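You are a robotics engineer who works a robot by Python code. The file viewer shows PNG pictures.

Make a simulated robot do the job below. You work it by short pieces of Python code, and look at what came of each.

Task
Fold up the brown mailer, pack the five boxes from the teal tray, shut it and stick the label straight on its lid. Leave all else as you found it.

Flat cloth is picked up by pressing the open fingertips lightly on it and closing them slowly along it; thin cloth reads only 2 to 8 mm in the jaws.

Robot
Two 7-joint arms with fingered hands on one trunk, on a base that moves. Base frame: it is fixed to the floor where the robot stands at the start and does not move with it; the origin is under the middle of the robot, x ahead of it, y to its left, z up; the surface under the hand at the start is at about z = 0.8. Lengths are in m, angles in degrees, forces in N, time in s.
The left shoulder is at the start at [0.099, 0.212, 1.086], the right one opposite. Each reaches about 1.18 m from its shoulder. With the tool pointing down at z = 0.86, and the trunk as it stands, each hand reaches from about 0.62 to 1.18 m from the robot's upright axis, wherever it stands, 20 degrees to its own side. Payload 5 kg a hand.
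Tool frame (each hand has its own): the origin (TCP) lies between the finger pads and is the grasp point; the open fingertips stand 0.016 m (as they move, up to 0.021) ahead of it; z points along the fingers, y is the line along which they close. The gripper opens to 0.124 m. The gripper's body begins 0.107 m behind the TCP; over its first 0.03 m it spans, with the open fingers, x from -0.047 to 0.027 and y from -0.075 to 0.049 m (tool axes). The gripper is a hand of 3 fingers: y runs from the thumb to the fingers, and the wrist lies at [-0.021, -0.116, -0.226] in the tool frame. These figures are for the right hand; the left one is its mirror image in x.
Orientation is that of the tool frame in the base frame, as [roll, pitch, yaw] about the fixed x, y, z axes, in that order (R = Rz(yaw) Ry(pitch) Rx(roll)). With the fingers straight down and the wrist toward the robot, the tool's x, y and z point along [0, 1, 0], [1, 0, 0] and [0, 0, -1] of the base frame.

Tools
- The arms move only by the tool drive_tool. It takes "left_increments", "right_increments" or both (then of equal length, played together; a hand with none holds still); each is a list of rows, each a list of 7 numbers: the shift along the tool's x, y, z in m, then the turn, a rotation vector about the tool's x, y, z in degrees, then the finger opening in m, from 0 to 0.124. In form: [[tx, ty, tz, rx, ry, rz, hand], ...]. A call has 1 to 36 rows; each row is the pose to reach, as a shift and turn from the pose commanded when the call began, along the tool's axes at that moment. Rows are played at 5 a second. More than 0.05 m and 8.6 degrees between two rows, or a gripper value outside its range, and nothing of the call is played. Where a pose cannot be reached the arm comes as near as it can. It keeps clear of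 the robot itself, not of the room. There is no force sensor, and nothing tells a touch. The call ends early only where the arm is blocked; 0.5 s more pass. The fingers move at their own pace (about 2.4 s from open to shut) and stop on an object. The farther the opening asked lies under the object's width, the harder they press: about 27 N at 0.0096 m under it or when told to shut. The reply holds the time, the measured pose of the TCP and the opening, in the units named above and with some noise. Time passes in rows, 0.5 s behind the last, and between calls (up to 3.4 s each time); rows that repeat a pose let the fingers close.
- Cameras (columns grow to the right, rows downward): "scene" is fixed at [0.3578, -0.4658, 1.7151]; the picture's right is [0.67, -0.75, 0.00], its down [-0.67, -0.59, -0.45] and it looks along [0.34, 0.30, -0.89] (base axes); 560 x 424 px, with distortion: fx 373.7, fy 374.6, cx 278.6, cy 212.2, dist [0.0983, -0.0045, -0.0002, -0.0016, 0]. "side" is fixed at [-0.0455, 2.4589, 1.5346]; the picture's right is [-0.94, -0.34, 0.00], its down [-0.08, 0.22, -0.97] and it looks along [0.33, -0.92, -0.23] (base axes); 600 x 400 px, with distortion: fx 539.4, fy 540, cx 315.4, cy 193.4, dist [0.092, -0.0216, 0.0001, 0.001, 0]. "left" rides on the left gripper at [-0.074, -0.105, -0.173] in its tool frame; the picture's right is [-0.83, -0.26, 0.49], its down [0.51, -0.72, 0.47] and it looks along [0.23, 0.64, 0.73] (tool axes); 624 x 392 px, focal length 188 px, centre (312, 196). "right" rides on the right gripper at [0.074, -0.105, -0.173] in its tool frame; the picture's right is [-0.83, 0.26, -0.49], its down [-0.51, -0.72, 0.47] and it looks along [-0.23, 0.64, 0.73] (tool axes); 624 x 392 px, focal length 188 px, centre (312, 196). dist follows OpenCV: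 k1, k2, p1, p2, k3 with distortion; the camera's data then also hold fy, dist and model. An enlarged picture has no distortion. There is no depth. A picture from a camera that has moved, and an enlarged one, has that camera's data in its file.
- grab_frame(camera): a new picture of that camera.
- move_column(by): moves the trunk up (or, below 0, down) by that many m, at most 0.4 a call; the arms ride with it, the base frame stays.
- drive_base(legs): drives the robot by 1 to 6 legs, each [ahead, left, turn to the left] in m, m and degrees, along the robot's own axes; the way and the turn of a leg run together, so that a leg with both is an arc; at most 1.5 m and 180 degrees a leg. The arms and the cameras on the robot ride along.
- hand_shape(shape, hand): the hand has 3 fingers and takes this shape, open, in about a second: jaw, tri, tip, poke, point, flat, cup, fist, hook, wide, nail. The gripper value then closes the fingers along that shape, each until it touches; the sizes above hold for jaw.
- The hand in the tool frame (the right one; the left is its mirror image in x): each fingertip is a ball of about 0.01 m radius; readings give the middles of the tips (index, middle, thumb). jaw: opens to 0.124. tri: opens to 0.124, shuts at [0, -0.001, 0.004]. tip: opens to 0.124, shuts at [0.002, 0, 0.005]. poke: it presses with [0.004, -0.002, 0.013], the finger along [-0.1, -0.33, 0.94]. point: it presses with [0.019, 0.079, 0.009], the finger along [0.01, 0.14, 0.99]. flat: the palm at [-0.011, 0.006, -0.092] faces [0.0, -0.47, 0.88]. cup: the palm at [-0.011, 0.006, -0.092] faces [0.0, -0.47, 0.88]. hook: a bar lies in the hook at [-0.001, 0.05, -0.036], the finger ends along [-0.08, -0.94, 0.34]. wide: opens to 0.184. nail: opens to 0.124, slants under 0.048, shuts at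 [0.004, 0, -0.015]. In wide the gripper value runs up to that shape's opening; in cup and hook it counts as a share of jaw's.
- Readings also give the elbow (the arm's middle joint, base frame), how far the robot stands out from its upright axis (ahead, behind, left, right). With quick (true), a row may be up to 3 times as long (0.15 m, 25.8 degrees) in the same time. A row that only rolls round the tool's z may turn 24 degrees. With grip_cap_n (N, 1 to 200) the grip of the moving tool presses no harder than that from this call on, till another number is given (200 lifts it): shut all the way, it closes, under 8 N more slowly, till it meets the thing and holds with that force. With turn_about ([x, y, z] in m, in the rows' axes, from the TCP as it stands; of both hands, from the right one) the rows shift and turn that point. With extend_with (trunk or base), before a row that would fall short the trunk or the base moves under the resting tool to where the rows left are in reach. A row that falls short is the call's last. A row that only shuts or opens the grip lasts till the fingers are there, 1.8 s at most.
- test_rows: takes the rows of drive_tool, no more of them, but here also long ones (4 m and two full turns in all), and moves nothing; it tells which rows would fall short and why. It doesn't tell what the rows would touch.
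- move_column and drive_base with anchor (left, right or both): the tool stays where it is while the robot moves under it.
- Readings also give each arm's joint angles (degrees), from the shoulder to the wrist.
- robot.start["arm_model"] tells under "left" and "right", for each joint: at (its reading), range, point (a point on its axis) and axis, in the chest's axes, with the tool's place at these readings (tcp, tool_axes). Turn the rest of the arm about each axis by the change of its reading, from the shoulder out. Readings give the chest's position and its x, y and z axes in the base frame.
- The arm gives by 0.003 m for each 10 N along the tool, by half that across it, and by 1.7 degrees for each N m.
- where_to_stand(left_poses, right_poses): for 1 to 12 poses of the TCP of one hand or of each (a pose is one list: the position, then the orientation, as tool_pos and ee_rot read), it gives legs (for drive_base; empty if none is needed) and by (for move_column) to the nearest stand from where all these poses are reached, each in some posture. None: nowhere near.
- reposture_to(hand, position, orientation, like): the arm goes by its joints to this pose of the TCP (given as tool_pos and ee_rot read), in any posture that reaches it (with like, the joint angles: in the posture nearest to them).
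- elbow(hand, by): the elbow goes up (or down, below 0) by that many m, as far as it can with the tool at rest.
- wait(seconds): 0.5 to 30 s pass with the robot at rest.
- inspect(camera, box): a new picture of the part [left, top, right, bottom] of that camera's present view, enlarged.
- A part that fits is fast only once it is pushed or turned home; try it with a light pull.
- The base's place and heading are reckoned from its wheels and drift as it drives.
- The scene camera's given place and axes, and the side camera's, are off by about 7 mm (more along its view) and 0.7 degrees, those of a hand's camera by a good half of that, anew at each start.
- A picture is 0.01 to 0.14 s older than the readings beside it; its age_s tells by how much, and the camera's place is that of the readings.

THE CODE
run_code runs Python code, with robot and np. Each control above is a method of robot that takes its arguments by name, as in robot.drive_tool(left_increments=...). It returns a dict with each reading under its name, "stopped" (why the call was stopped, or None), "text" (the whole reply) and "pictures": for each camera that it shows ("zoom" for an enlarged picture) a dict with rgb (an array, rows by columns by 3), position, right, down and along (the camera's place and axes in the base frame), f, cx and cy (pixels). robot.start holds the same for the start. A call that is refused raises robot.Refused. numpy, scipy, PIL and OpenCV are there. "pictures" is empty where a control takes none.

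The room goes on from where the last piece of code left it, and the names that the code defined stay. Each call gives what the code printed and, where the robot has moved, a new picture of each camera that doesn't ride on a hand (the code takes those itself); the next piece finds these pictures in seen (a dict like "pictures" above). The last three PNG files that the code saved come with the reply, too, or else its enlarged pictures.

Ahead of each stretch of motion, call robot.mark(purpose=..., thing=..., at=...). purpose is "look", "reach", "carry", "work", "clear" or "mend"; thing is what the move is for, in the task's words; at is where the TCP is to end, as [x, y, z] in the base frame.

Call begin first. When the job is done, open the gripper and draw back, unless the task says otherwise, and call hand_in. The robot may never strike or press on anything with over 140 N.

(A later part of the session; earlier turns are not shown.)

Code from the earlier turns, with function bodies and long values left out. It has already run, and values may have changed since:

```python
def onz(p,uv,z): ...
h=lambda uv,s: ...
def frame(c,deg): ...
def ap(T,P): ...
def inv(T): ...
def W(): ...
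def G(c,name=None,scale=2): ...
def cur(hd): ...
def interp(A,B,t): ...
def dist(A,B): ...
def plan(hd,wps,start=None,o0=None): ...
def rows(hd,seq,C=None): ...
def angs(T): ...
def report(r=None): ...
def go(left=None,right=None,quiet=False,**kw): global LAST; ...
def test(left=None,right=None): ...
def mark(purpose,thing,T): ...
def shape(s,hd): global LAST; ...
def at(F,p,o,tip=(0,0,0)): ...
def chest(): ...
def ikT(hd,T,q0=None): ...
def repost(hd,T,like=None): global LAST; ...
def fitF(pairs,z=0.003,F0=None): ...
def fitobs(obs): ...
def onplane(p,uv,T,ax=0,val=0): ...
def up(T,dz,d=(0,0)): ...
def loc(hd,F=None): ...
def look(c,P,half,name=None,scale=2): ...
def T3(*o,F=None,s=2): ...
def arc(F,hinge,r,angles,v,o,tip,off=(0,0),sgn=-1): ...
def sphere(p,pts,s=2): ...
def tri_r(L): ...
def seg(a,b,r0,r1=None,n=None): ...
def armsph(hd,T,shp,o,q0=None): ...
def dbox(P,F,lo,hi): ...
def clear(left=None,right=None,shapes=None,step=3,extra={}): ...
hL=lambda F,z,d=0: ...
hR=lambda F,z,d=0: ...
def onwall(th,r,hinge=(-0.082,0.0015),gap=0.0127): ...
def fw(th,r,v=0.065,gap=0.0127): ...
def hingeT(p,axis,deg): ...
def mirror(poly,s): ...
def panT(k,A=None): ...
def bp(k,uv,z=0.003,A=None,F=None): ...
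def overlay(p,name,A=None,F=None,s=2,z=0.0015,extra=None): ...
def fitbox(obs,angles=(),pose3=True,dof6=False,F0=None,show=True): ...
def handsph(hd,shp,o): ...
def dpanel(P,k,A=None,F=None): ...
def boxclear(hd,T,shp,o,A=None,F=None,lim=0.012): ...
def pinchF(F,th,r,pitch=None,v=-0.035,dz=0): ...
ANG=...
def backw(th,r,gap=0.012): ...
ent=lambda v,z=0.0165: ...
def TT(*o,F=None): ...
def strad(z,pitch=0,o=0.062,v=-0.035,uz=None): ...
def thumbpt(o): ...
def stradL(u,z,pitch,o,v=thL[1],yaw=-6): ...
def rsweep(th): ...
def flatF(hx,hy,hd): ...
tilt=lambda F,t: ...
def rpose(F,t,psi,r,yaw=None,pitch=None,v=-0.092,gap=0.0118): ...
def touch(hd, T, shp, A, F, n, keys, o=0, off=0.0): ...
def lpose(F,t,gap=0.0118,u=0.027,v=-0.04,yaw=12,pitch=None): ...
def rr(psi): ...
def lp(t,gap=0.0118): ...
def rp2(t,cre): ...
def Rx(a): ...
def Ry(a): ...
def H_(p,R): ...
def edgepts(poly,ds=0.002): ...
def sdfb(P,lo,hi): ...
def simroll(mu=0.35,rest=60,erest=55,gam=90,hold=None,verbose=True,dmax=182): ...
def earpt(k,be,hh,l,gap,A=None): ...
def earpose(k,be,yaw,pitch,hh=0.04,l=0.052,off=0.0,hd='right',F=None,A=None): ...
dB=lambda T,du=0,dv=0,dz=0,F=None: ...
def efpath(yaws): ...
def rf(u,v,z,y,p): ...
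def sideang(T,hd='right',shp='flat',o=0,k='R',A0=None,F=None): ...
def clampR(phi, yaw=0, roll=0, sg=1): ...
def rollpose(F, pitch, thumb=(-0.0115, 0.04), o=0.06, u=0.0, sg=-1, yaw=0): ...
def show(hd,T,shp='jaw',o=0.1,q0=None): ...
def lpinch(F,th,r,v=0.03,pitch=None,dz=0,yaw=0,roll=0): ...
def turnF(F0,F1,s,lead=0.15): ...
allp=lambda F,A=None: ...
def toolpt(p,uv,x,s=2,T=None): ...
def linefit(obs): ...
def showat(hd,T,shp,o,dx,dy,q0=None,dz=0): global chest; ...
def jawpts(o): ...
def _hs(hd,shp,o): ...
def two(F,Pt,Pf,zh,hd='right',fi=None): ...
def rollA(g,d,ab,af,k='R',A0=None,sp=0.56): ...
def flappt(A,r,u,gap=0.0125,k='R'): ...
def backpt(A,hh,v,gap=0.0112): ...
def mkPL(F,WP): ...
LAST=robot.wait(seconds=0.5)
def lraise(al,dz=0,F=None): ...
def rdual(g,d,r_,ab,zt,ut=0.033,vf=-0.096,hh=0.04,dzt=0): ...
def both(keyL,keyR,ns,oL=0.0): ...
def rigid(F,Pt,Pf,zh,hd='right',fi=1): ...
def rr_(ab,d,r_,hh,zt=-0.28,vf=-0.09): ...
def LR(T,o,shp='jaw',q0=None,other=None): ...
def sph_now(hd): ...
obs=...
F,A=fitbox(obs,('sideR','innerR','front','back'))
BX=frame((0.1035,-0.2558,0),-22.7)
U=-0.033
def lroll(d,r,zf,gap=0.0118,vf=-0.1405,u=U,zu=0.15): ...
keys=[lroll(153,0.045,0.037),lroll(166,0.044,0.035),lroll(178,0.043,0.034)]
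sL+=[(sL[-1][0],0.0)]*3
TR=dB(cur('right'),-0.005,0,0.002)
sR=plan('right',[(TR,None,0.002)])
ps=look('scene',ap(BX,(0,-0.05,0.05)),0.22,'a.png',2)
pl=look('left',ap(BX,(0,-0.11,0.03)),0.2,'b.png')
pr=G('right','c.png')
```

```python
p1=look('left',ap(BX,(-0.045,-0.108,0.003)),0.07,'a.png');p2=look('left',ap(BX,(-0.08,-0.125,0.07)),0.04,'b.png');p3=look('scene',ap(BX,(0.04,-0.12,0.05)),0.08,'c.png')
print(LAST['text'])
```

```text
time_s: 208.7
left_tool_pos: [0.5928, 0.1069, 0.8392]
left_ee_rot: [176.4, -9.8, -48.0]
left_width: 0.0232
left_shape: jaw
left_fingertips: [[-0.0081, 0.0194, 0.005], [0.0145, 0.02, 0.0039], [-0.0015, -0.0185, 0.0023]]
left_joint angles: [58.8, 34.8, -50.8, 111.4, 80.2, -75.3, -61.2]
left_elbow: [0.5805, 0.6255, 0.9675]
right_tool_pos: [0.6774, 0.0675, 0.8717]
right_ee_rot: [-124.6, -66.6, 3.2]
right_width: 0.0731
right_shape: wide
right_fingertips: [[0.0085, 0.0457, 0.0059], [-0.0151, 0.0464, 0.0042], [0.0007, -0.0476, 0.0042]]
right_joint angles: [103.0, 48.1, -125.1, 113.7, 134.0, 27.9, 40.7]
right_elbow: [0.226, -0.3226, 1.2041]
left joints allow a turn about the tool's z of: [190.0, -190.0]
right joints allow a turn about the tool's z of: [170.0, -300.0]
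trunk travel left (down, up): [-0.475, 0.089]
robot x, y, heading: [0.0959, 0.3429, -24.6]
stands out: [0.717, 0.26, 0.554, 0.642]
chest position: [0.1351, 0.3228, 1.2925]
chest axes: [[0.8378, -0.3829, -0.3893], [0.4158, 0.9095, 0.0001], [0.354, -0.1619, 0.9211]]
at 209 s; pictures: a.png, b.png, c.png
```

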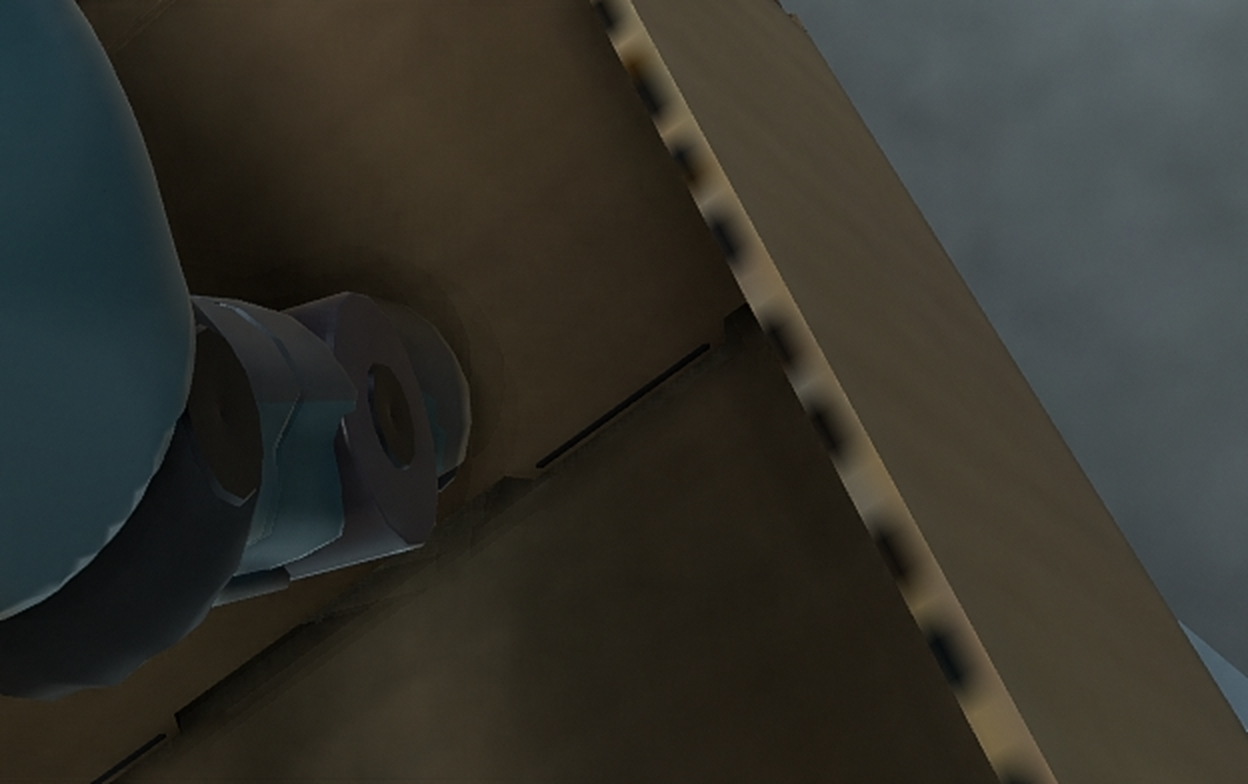

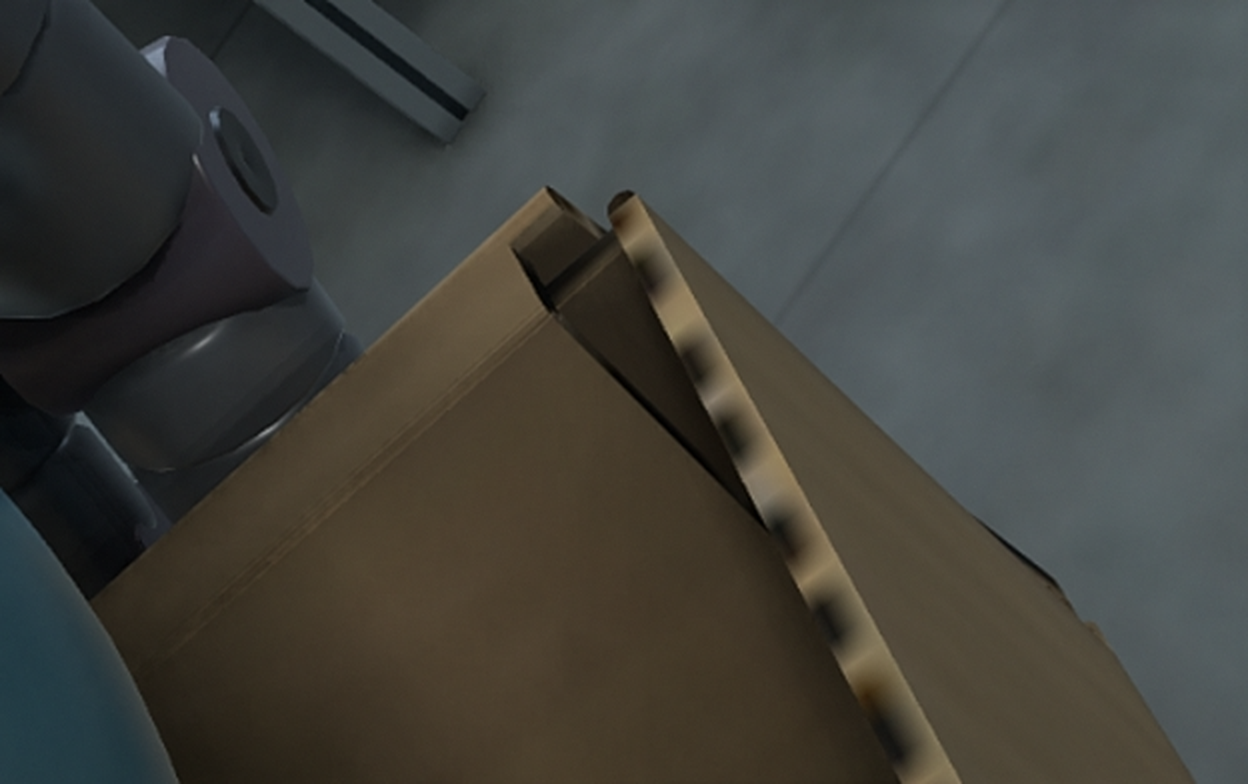

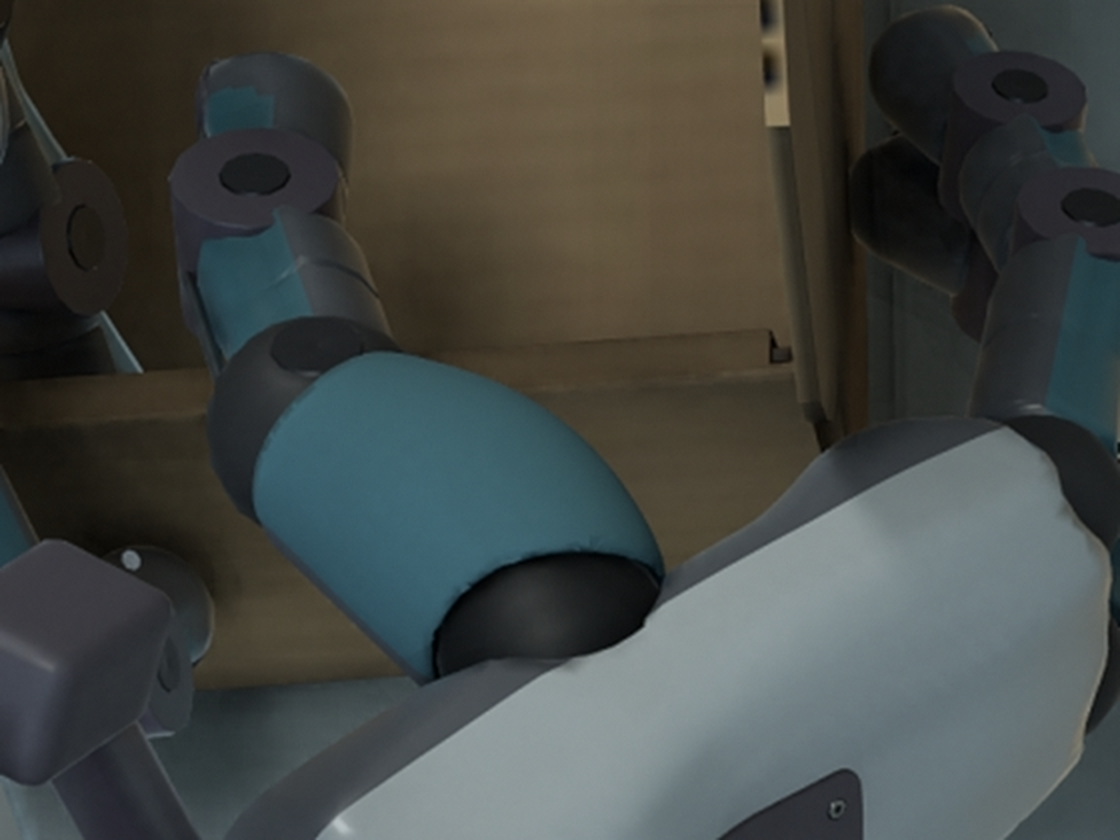

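```python
ANG.update({'spineR':80,'innerR':87,'front':84,'back':86})
obs=[('sideR',(-0.083,-0.2015,0.0),p2,(547,186),2),('spineR',(-0.079,-0.208,0.0),p2,(553,312),2),('front',(-0.154,-0.126,0.0015),p2,(622,200),2),
('innerR',(-0.058,-0.279,0.0),p1,(724,320),2),('innerR',(-0.029,-0.279,0.0),p1,(505,478),2),('innerR',(0.029,-0.279,0.0),p1,(175,713),2),
('spineR',(0.079,-0.208,0.0),p3,(770,329),2),
('base',(-0.027,0.1218),ps,(506,176),2),('base',(0.027,0.1218),ps,(627,168),2),('sideR',(-0.083,-0.2015,0.0),ps,(274,571),2),('sideR',(-0.083,-0.128,0.0),ps,(343,681),2),
('dustR',(0.285,-0.1805,0.0015),pr,(483,91),2),('tuck',(0.315,-0.113,0.0015),pr,(282,186),2),('base',(0.0795,-0.108),pl,(535,527),2)]
F,A=fitbox(obs,('sideR','spineR','innerR','front','back'))
print(loc('left',F),loc('right',F))
print(ap(inv(F),onz(p1,h([(720,342),(540,480)],2),0.003)))
overlay(p1,'a.png',A,F,z=0);overlay(ps,'b.png',A,F)
```

```text
pose [ 0.0932 -0.2549  0.    ] [ -0.   -0.  -19.2] {'sideR': np.float64(89.8), 'spineR': np.float64(90.9), 'innerR': np.float64(72.7), 'front': np.float64(87.8), 'back': np.float64(85.3)} res mm [2.2 1.5 1.  0.6 3.  1.2 3.1 1.4 1.9 6.1 0.7 2.8 3.9 5.4]
[[-0.0408 -0.1381  0.0343]
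 [-0.0188 -0.1402  0.0393]
 [-0.0316 -0.1006  0.0357]] [[ 0.0996 -0.0731  0.0634]
 [ 0.0943 -0.0815  0.0419]
 [ 0.0111 -0.0925  0.0872]]
[[-0.0543 -0.1007  0.003 ]
 [-0.0275 -0.0999  0.003 ]]
at 209 s; pictures: a.png, b.png
```

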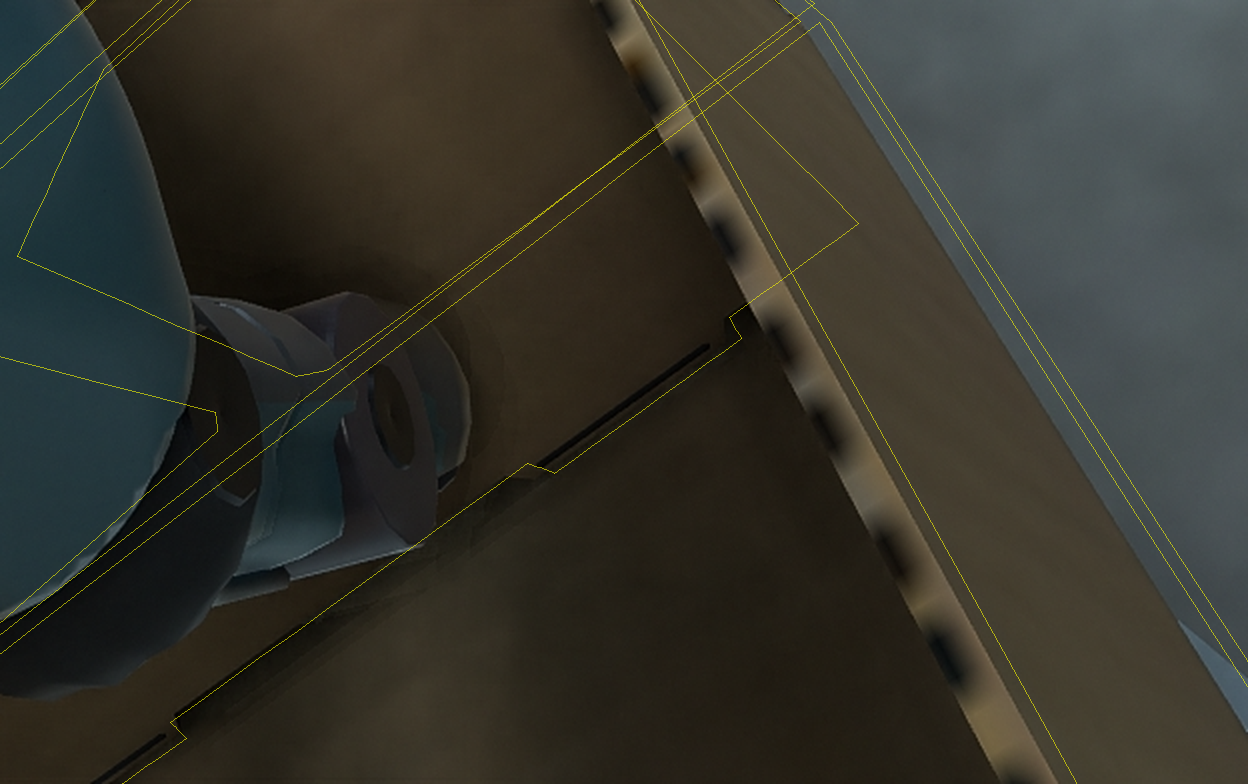

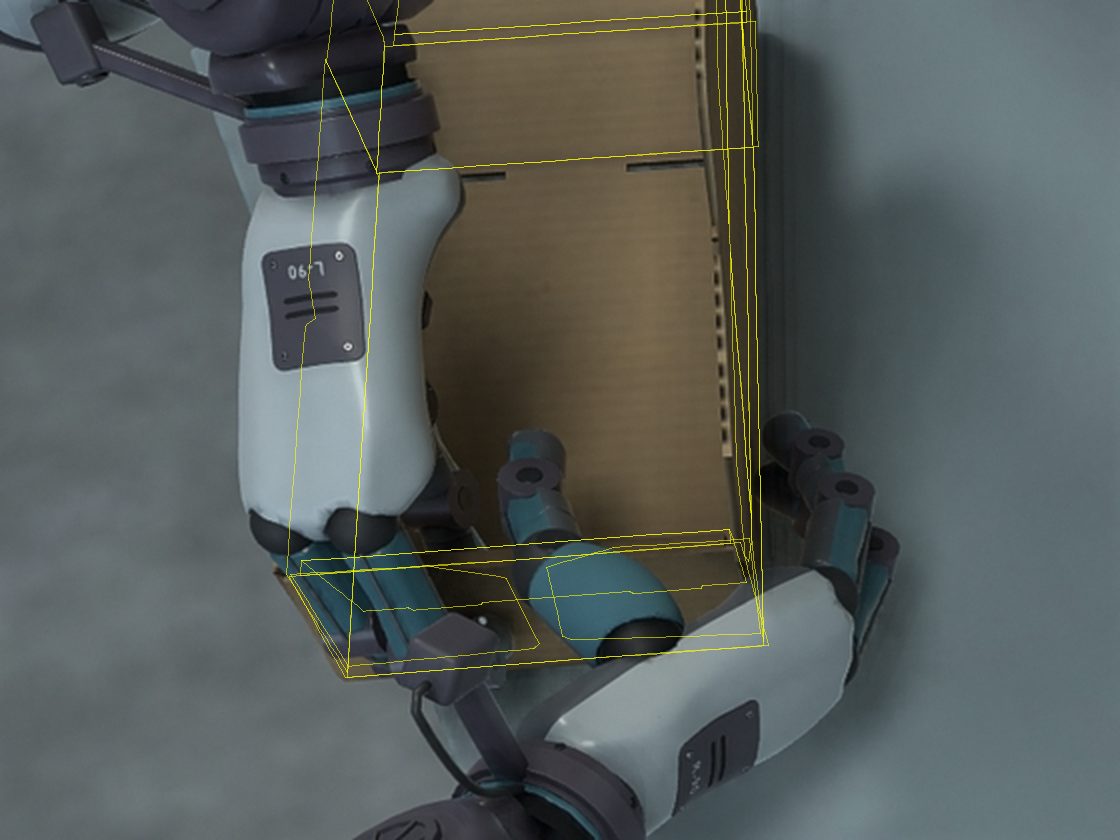

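```python
ps2=look('scene',ap(BX,(0,0,0.05)),0.33,'a.png',2)
pd=look('side',ap(BX,(0,0.1,0.08)),0.3,'b.png',2)
F6,A6=fitbox(obs[:-1],('sideR','spineR','innerR','front','back'),dof6=True)
overlay(ps2,'a.png',A6,F6);overlay(pd,'b.png',A6,F6);overlay(pr,'c.png',A6,F6)
print(loc('left',F6))
```

```text
pose [ 0.0927 -0.2572  0.002 ] [ -0.5  -0.  -19.6] {'sideR': np.float64(91.1), 'spineR': np.float64(116.5), 'innerR': np.float64(44.4), 'front': np.float64(88.0), 'back': np.float64(85.2)} res mm [1.9 1.8 2.  0.9 3.2 1.  2.2 0.5 1.9 4.  0.8 1.2 0.9]
[[-0.0402 -0.1362  0.0312]
 [-0.0182 -0.1382  0.0362]
 [-0.0312 -0.0987  0.033 ]]
at 209 s; pictures: a.png, b.png, c.png
```

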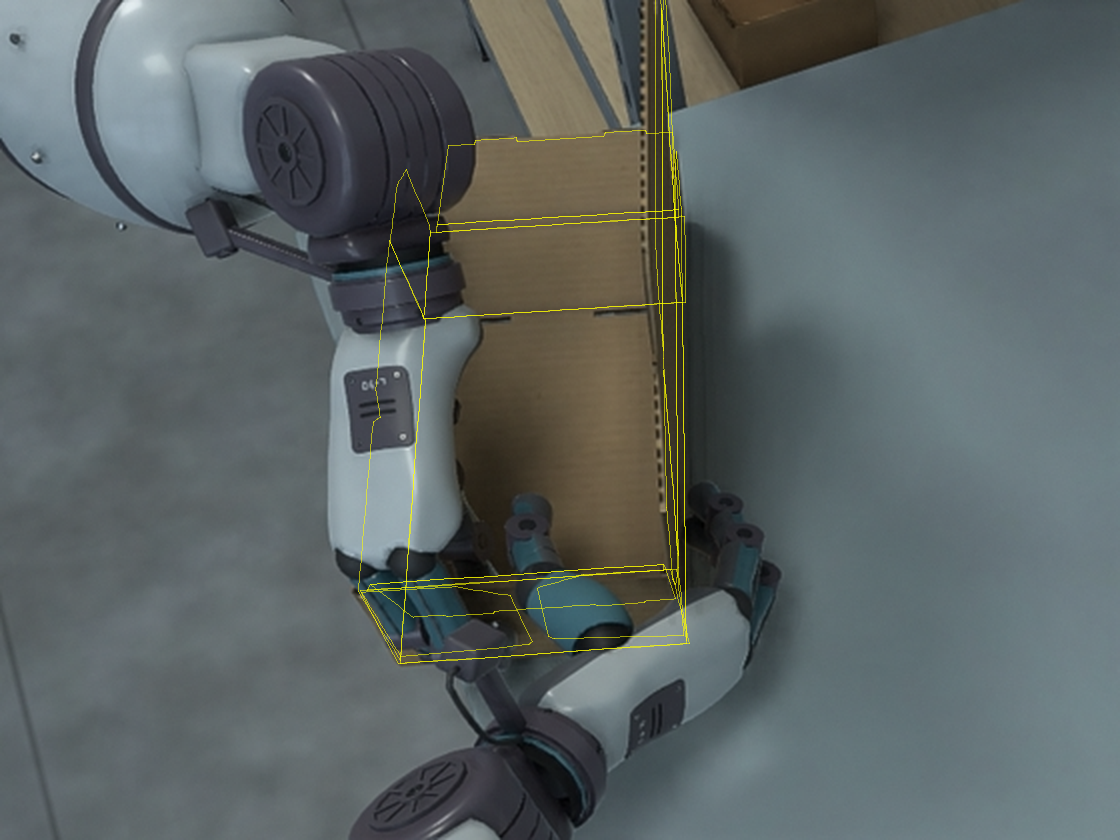

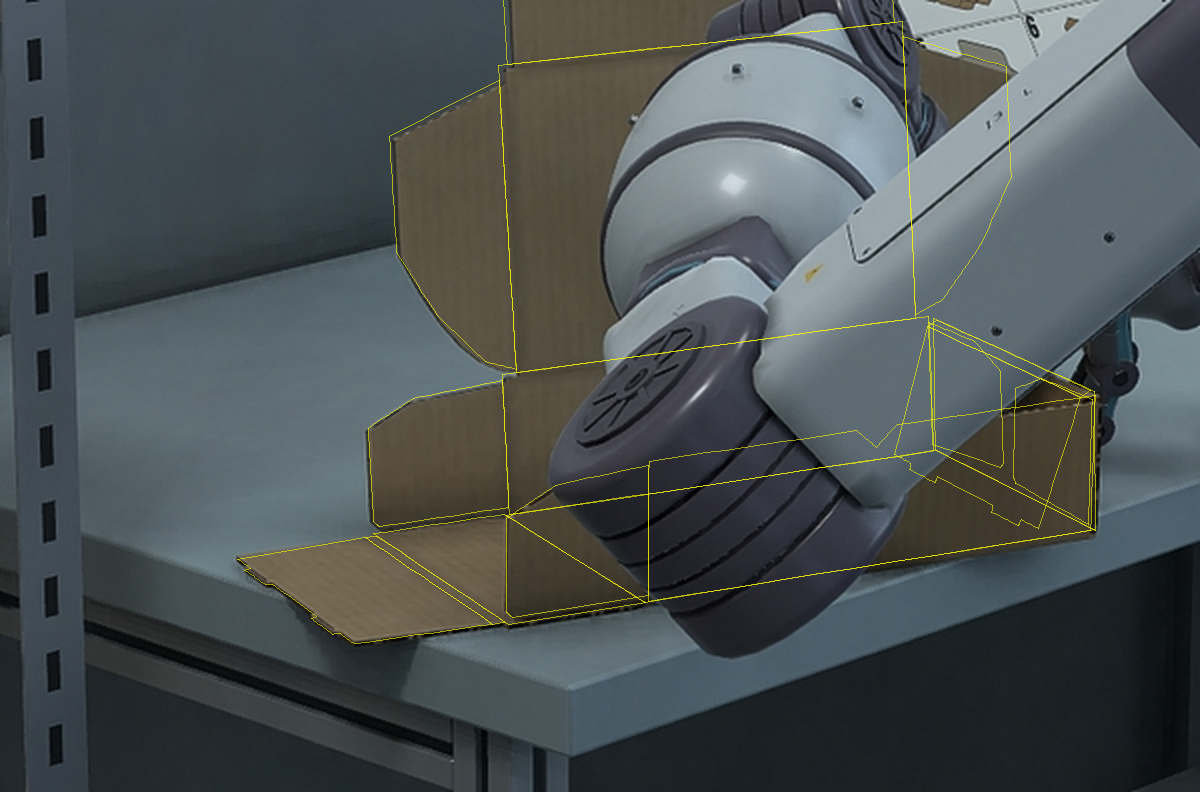

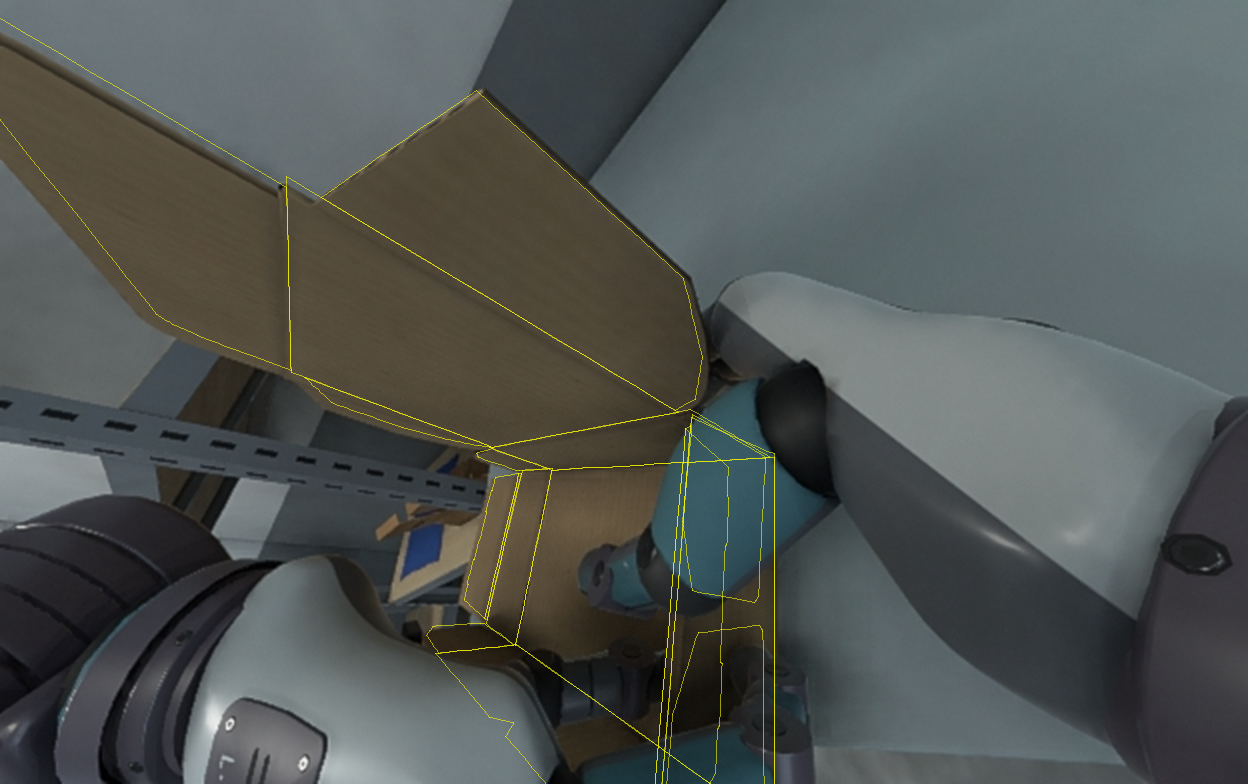

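```python
BX=frame((0.093,-0.2555,0),-19.5);ANG.update({'sideR':90,'spineR':90,'innerR':74,'front':86,'back':85})
print(loc('left'))
T1,o1=two(BX,(-0.029,-0.0915,0.0175),(-0.027,-0.141,0.038),(0.1,-0.35,-1),'left')
T2,o2=two(BX,(-0.029,-0.1095,0.0235),(-0.027,-0.140,0.0365),(0.1,-0.35,-1),'left')
print(o1,o2,(inv(BX)@T1)[:3,1],(inv(BX)@T2)[:3,1])
PRn,RRn,nhR=sph_now('right')
A2=dict(ANG);A2.update({'spineR':70,'innerR':110})
print(LR(T1,o1),boxclear('left',T1,'jaw',o1,lim=0.01));print(LR(T2,o2),boxclear('left',T2,'jaw',o2,A2,lim=0.01))
Tm=dB(cur('left'),0,0.002,0.002)
sL=plan('left',[(Tm,0.027,0.004),(T1,o1+0.002,0.004,5)],o0=0.02)
sL+=plan('left',[(T2,0.0,0.002)],start=T1,o0=o1)+[(T2,0.0)]*2
print([round(o,3) for T,o in sL]);clear(left=sL);test(left=sL)
```

```text
[[-0.0401 -0.1376  0.0343]
 [-0.0182 -0.1396  0.0393]
 [-0.0311 -0.1001  0.0357]]
0.03273912979025074 0.012097160728815453 [-0.0321 -0.9158  0.4003] [-0.0513 -0.9092  0.4131]
(0.018, [-0.02, -0.138, 0.102], 0.07, [53, 35, -45, 103, 101, -71, -74], np.float64(0.0)) {'base': (3, (0, -27, 3)), 'efR': (4, (16, 26, 5)), 'sideR': (1, (16, 26, 5)), 'spineR': (7, (16, 47, -27)), 'innerR': (0, (0, -27, 3))}
(0.02, [-0.021, -0.143, 0.103], 0.068, [53, 35, -45, 103, 101, -71, -75], np.float64(0.0)) {'base': (9, (0, -17, 4)), 'efR': (3, (0, -17, 4)), 'sideR': (0, (-9, 16, 5)), 'spineR': (9, (16, 39, -23)), 'innerR': (0, (0, -17, 4))}
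[np.float64(0.025), np.float64(0.028), np.float64(0.03), np.float64(0.032), np.float64(0.034), 0.035, np.float64(0.029), np.float64(0.023), np.float64(0.016), np.float64(0.01), np.float64(0.003), 0.0, 0.0, 0.0]
clear: {('left', 'table(hand)'): (0.007, 6), 'LR': (0.018, 6)} ik err 0.0001 {'left': [54, 36, -47, 103, 102, -69, -75], 'right': [96, 51, -115, 114, 140, 24, 31]}
left_increments 14 every row is in reach
left fingertips at the last pose, as now bent (base frame): [[0.571, 0.094, 0.837], [0.587, 0.078, 0.841], [0.601, 0.113, 0.824]]
at 209 s; pictures: scene, side
```

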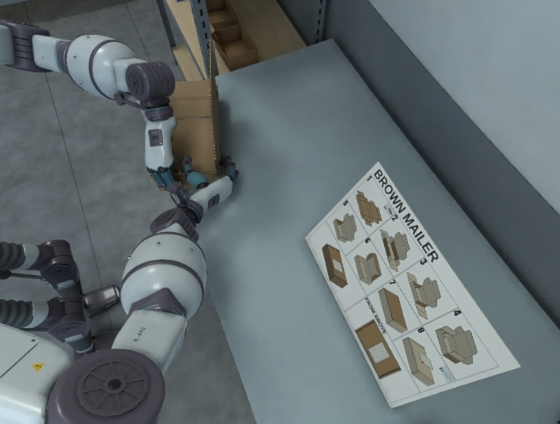

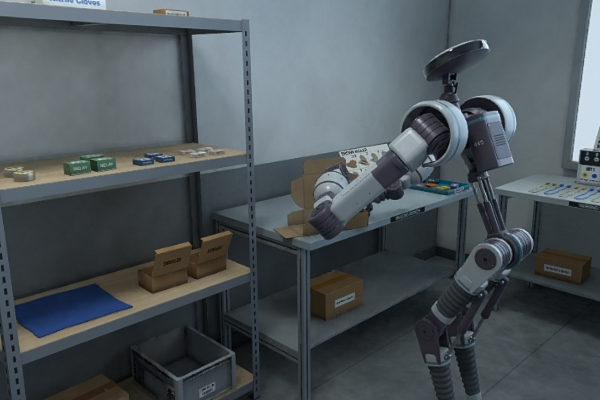

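```python
sR=plan('right',[(dB(cur('right'),0.005,0,0.003),None,0.003)])
mark('work','right inner wall of the mailer',T2)
go(left=sL,right=sR)
print(loc('left'),loc('right'));print(LAST['left_fingertips'])
ps=look('scene',ap(BX,(0,0,0.05)),0.33,'a.png',2)
pl=look('left',ap(BX,(0,-0.11,0.03)),0.2,'b.png');p1=look('left',ap(BX,(-0.02,-0.115,0.003)),0.08,'c.png')
```

```text
["left joints allow a turn about the tool's z of: [130.0, -160.0]", "right joints allow a turn about the tool's z of: [170.0, -300.0]"]
left pos [ 0.0245 -0.3624  0.0345] err mm [ 1.2 -0.7  0.6] rot err [0.2 0.3 0.1] w 0.016 jaw q [52, 34, -43, 103, 100, -72, -74] elb [-0.24  0.11  0.13]
   tips [[0.0116, -0.3742, 0.0365], [0.0329, -0.3824, 0.0404], [0.0274, -0.3545, 0.029]]
right pos [ 0.122  -0.3591  0.0738] err mm [ 0.2  0.3 -1.7] rot err [0. 0. 0.] w 0.0732 wide q [103, 48, -125, 113, 134, 27, 41] elb [-0.13 -0.9   0.41]
   tips [[0.1681, -0.3586, 0.0652], [0.1612, -0.3637, 0.0434], [0.0782, -0.3477, 0.0892]]
t 212.0 stopped None
[[-0.0371 -0.1391  0.0365]
 [-0.0143 -0.1397  0.0404]
 [-0.0288 -0.1152  0.029 ]] [[ 0.1052 -0.0722  0.0652]
 [ 0.1004 -0.0792  0.0434]
 [ 0.0168 -0.0919  0.0892]]
[[-0.0079, 0.0153, 0.0038], [0.0152, 0.0164, 0.0027], [-0.0005, -0.0099, 0.0015]]
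at 212 s; pictures: scene, side, a.png, b.png, c.png
```

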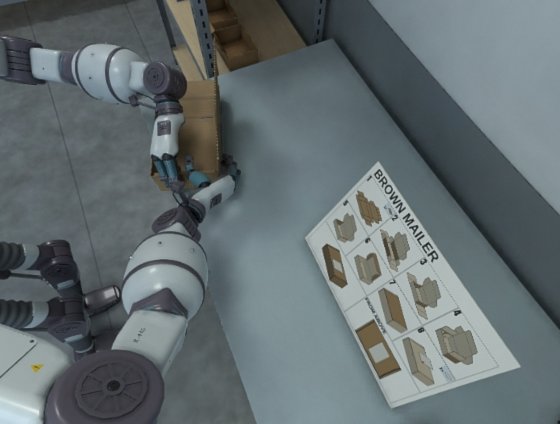

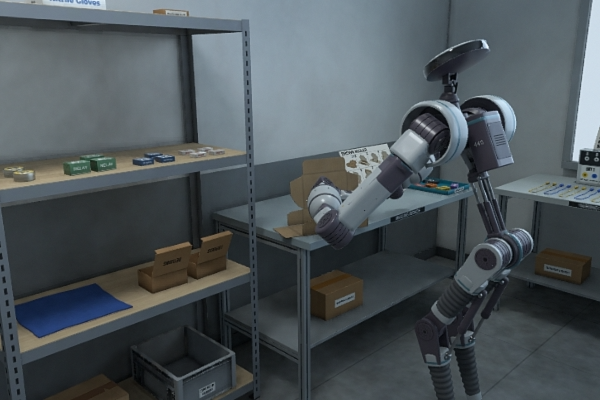

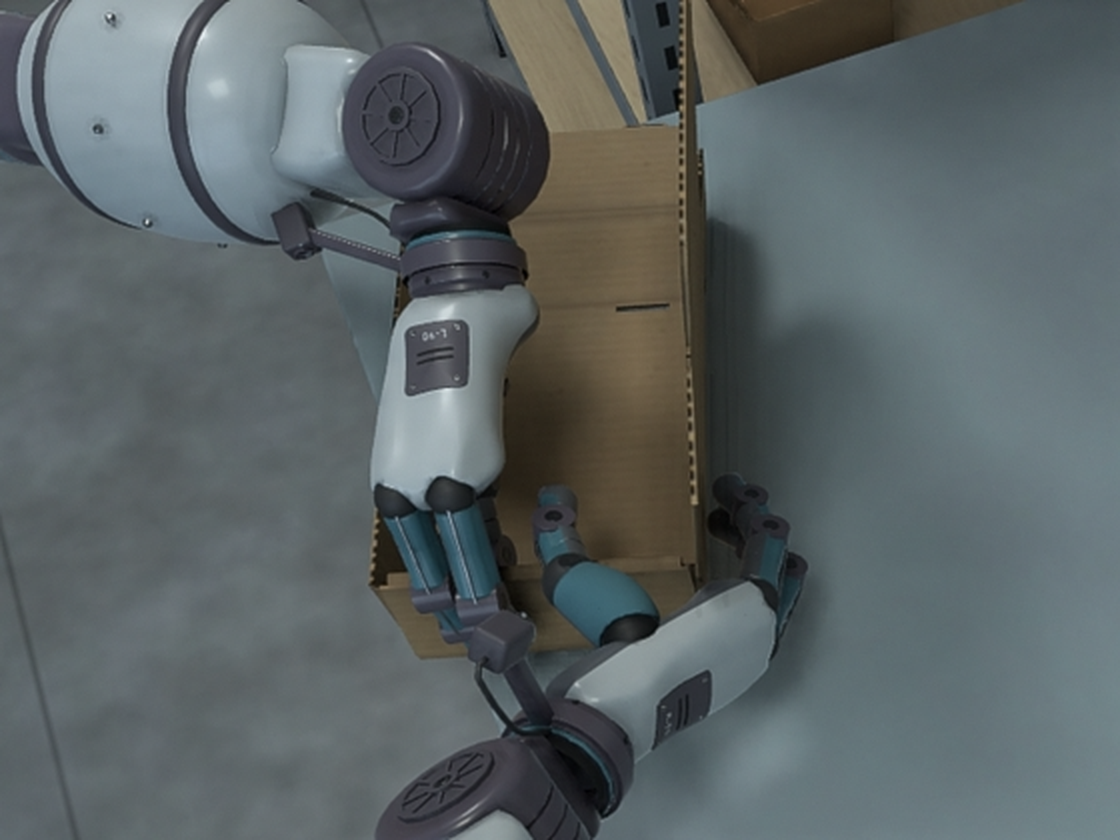

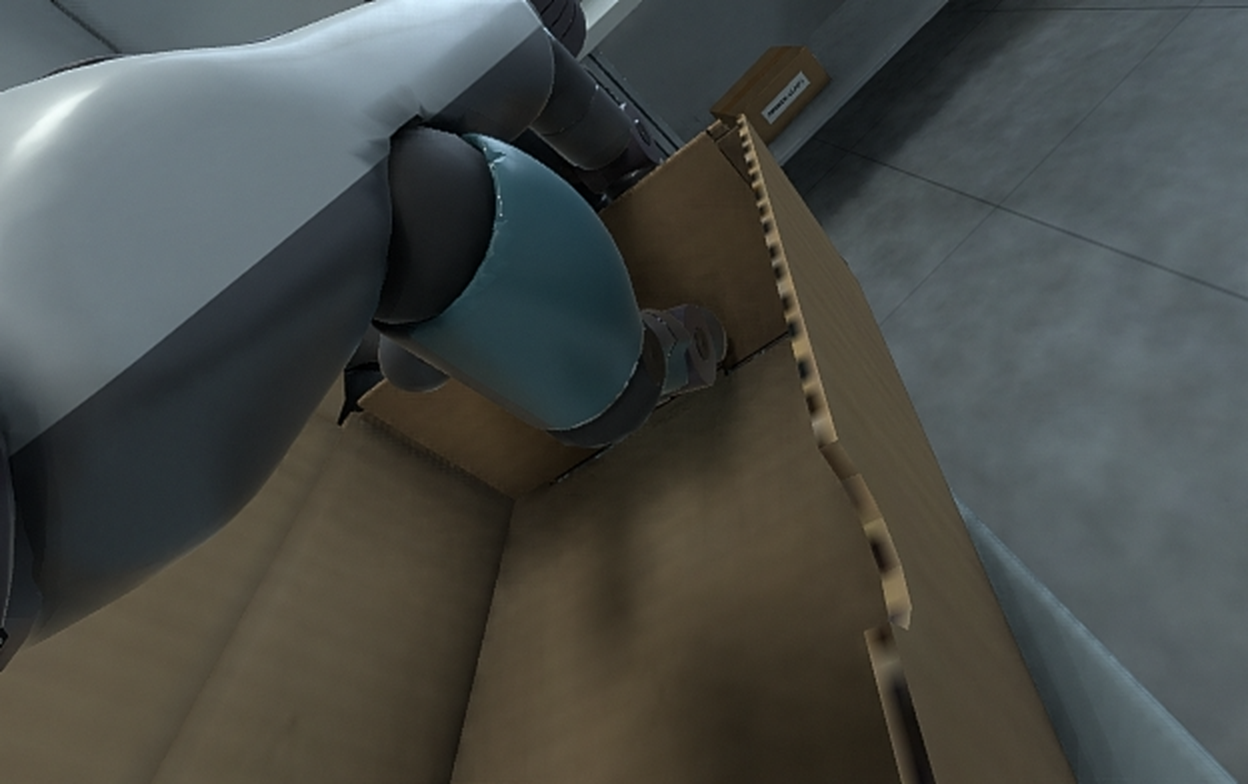

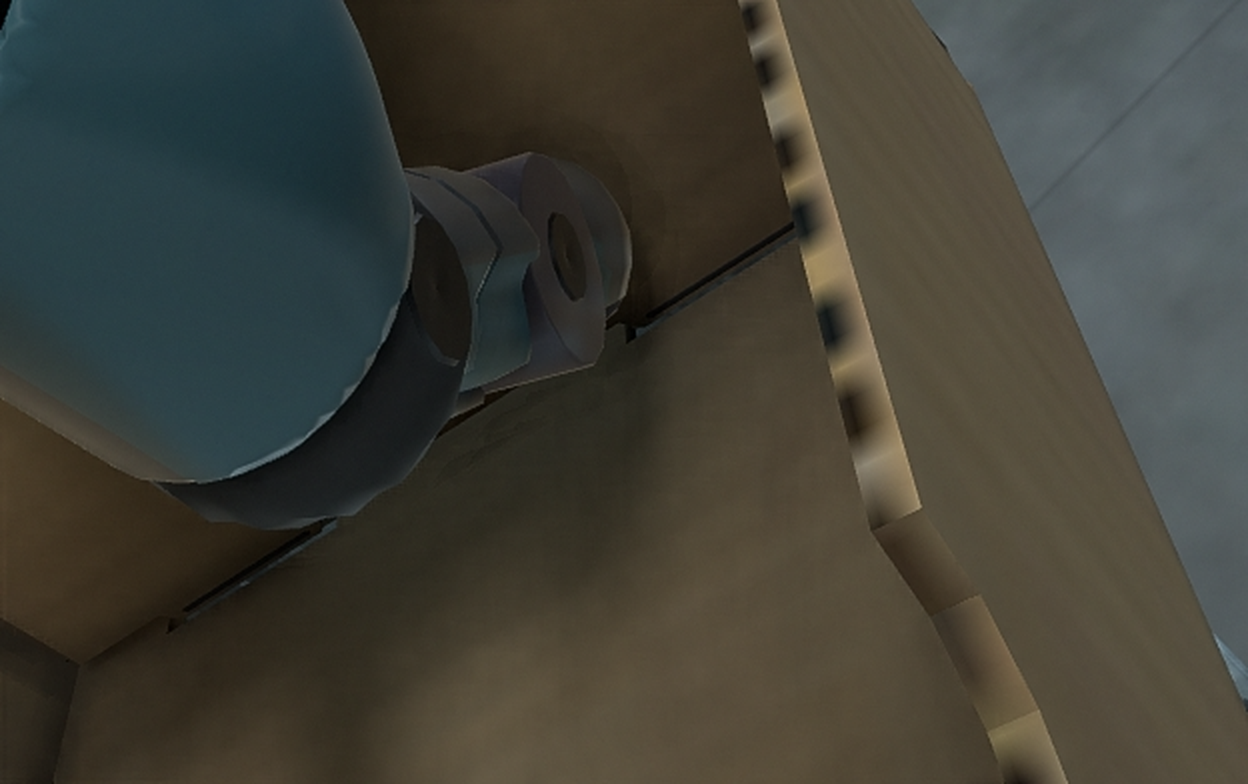

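```python
p2=look('left',ap(BX,(-0.08,-0.125,0.07)),0.035,'a.png');p3=look('left',ap(BX,(0.045,-0.122,0.003)),0.045,'b.png');p4=look('scene',ap(BX,(0.0,-0.125,0.06)),0.12,'c.png')
```

```text
at 212 s; pictures: a.png, b.png, c.png
```

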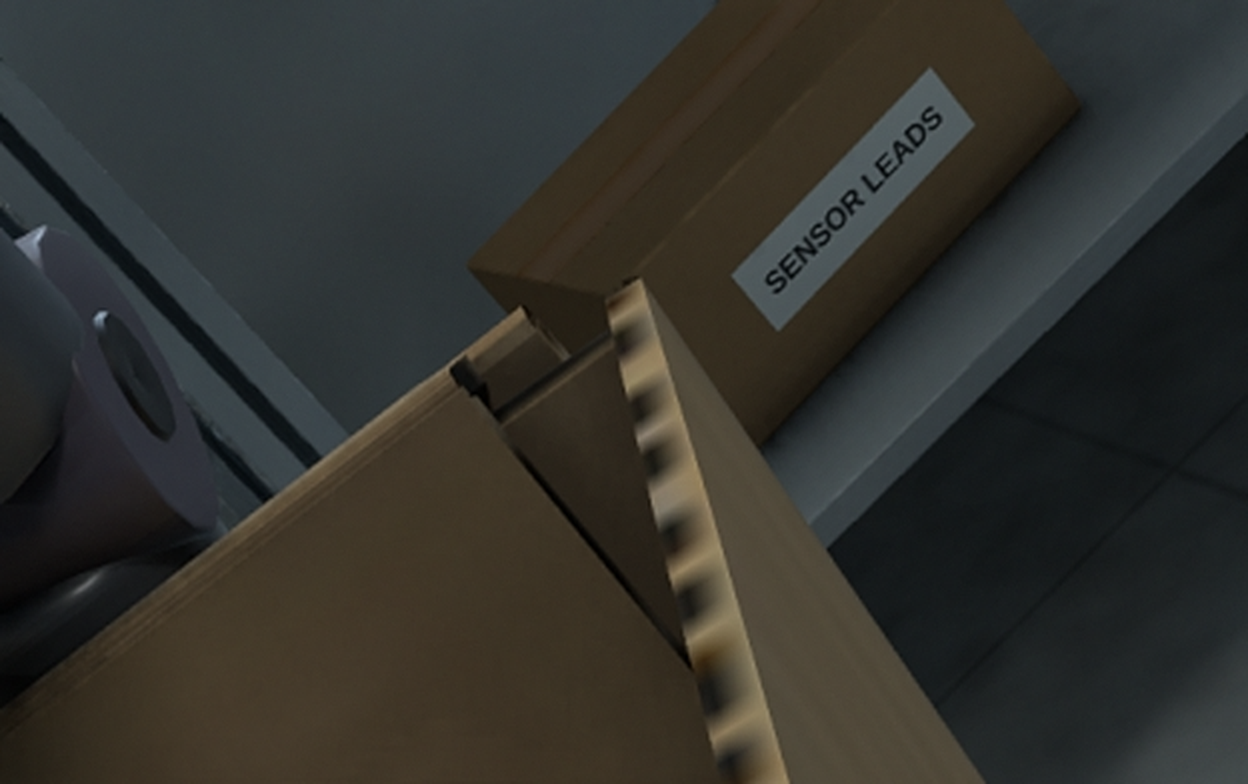

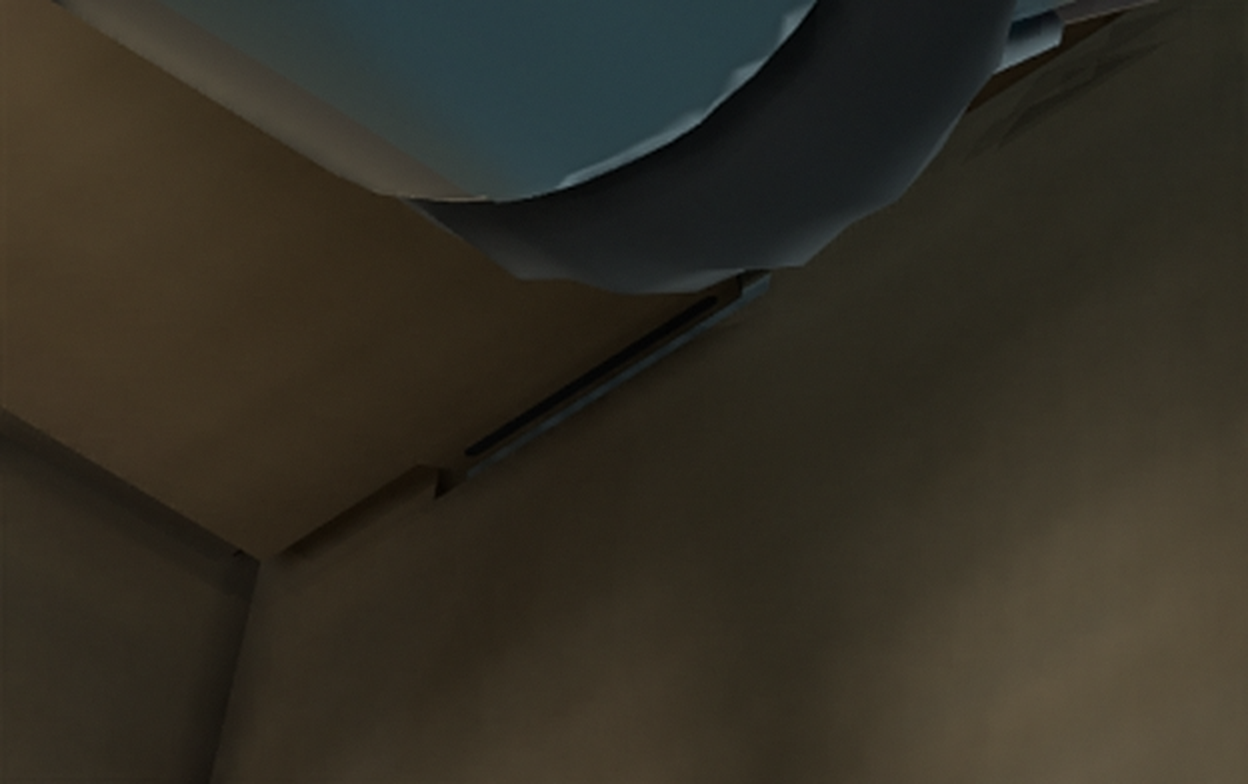

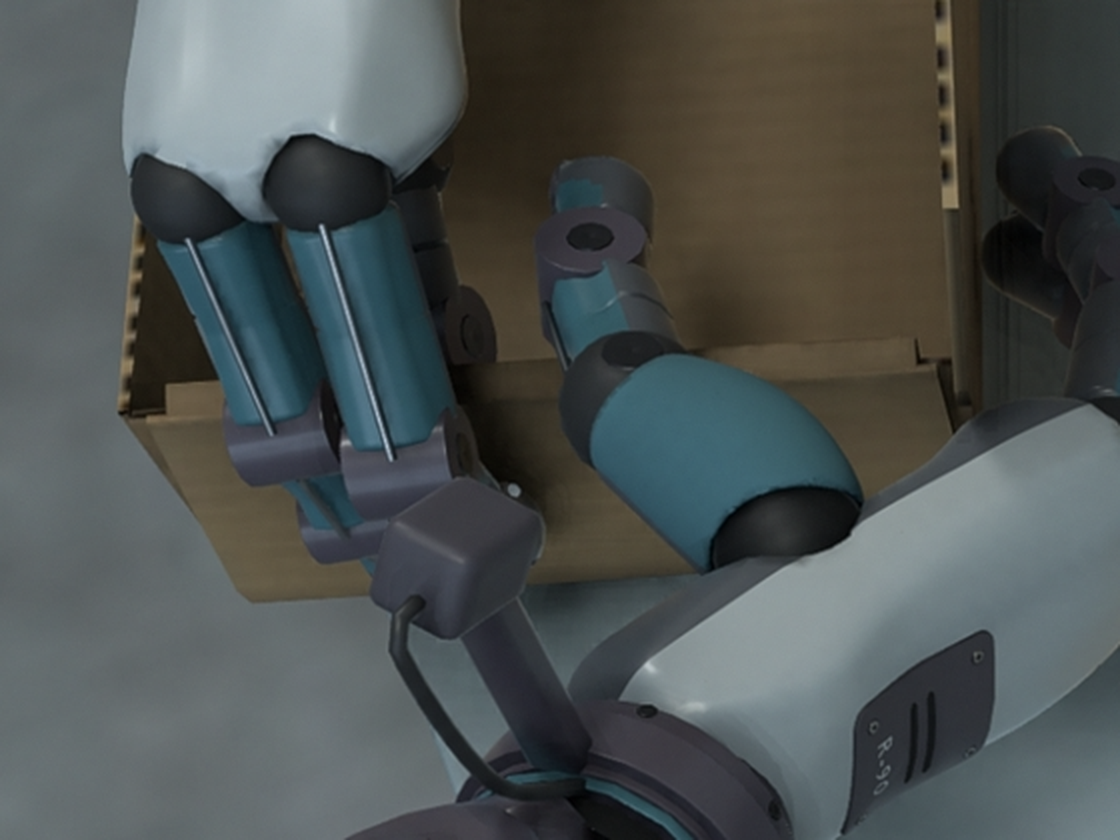

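```python
PLn,RLn,nhL=sph_now('left')
def RL(T,o,shp):
    P,R,nh,q,e=armsph('right',T,shp,o);d=np.linalg.norm(P[:,None]-PLn[None],axis=2)-R[:,None]-RLn[None];return round(float(d.min()),3),q.round().astype(int).tolist(),round(e,4)
R0_=cur('right')
Ra=dB(R0_,0.002,-0.012,0.004);Rb=dB(R0_,0.002,-0.031,0.003);Rc=dB(R0_,0.002,-0.031,-0.012)
A2=dict(ANG);A2.update({'spineR':70,'innerR':110})
for T in(Ra,Rb,Rc): print(RL(T,0.06,'wide'),boxclear('right',T,'wide',0.06,A2,lim=0.005))
sR=plan('right',[(Ra,0.068,0.008),(Rb,0.062,0.008),(Rc,0.061,0.003)]);sR+=[sR[-1]]
Lc=dB(cur('left'),0,0,-0.005)
sL=[(cur('left'),0.0)]*(len(sR)-6)+plan('left',[(Lc,0.0,0.0015)])
print(len(sR),len(sL))
mark('work','top of the right side wall',Rc)
go(left=sL,right=sR,grip_cap_n=12)
print(loc('left'),loc('right'));print(LAST['left_fingertips'],LAST['right_fingertips'])
p2=look('left',ap(BX,(-0.08,-0.125,0.07)),0.035,'a.png');p3=look('left',ap(BX,(0.0,-0.122,0.003)),0.08,'b.png');p4=look('scene',ap(BX,(0.0,-0.125,0.06)),0.12,'c.png')
```

```text
(0.024, [98, 52, -118, 114, 137, 23, 34], np.float64(0.0001)) {'back': (-1, (-16, 40, 5)), 'lid': (3, (9, 40, 5))}
(0.021, [97, 55, -117, 115, 135, 22, 35], np.float64(0.0001)) {'back': (-1, (-16, 40, 5)), 'lid': (3, (9, 40, 5)), 'sideR': (4, (0, -41, 3)), 'spineR': (1, (0, -41, 3)), 'innerR': (1, (0, -41, 3))}
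(0.021, [95, 54, -115, 113, 133, 21, 36], np.float64(0.0001)) {'back': (0, (-16, 40, 5)), 'ebR': (-6, (0, -41, 3)), 'sideR': (-9, (0, -42, -4)), 'spineR': (-12, (0, -41, 3)), 'innerR': (-11, (0, -41, 3))}
11 10
["left joints allow a turn about the tool's z of: [130.0, -160.0]", "right joints allow a turn about the tool's z of: [170.0, -300.0]"]
left pos [ 0.0233 -0.3622  0.033 ] err mm [-0.  -0.5  4.1] rot err [0.  0.2 0.1] w 0.0144 jaw q [52, 34, -43, 102, 100, -72, -74] elb [-0.24  0.11  0.14]
   tips [[0.0095, -0.3738, 0.0341], [0.033, -0.3822, 0.0377], [0.0277, -0.3531, 0.0264]]
right pos [ 0.1156 -0.389   0.0663] err mm [2.3 0.2 2.8] rot err [ 0.4  0.5 -0.2] w 0.0626 wide q [101, 52, -124, 113, 128, 25, 45] elb [-0.15 -0.92  0.4 ]
   tips [[0.1566, -0.3883, 0.0587], [0.1461, -0.3928, 0.0366], [0.0778, -0.3794, 0.0846]]
t 214.7 stopped None
[[-0.0392 -0.1394  0.0341]
 [-0.0142 -0.1394  0.0377]
 [-0.029  -0.1138  0.0264]] [[ 0.1043 -0.104   0.0587]
 [ 0.0959 -0.1117  0.0366]
 [ 0.0271 -0.1219  0.0846]]
[[-0.0089, 0.0151, 0.0046], [0.0163, 0.0154, 0.0038], [0.0003, -0.0119, 0.0019]] [[0.0081, 0.0406, 0.0055], [-0.0167, 0.039, 0.0052], [0.0047, -0.0427, 0.0023]]
at 215 s; pictures: scene, side, a.png, b.png, c.png
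```

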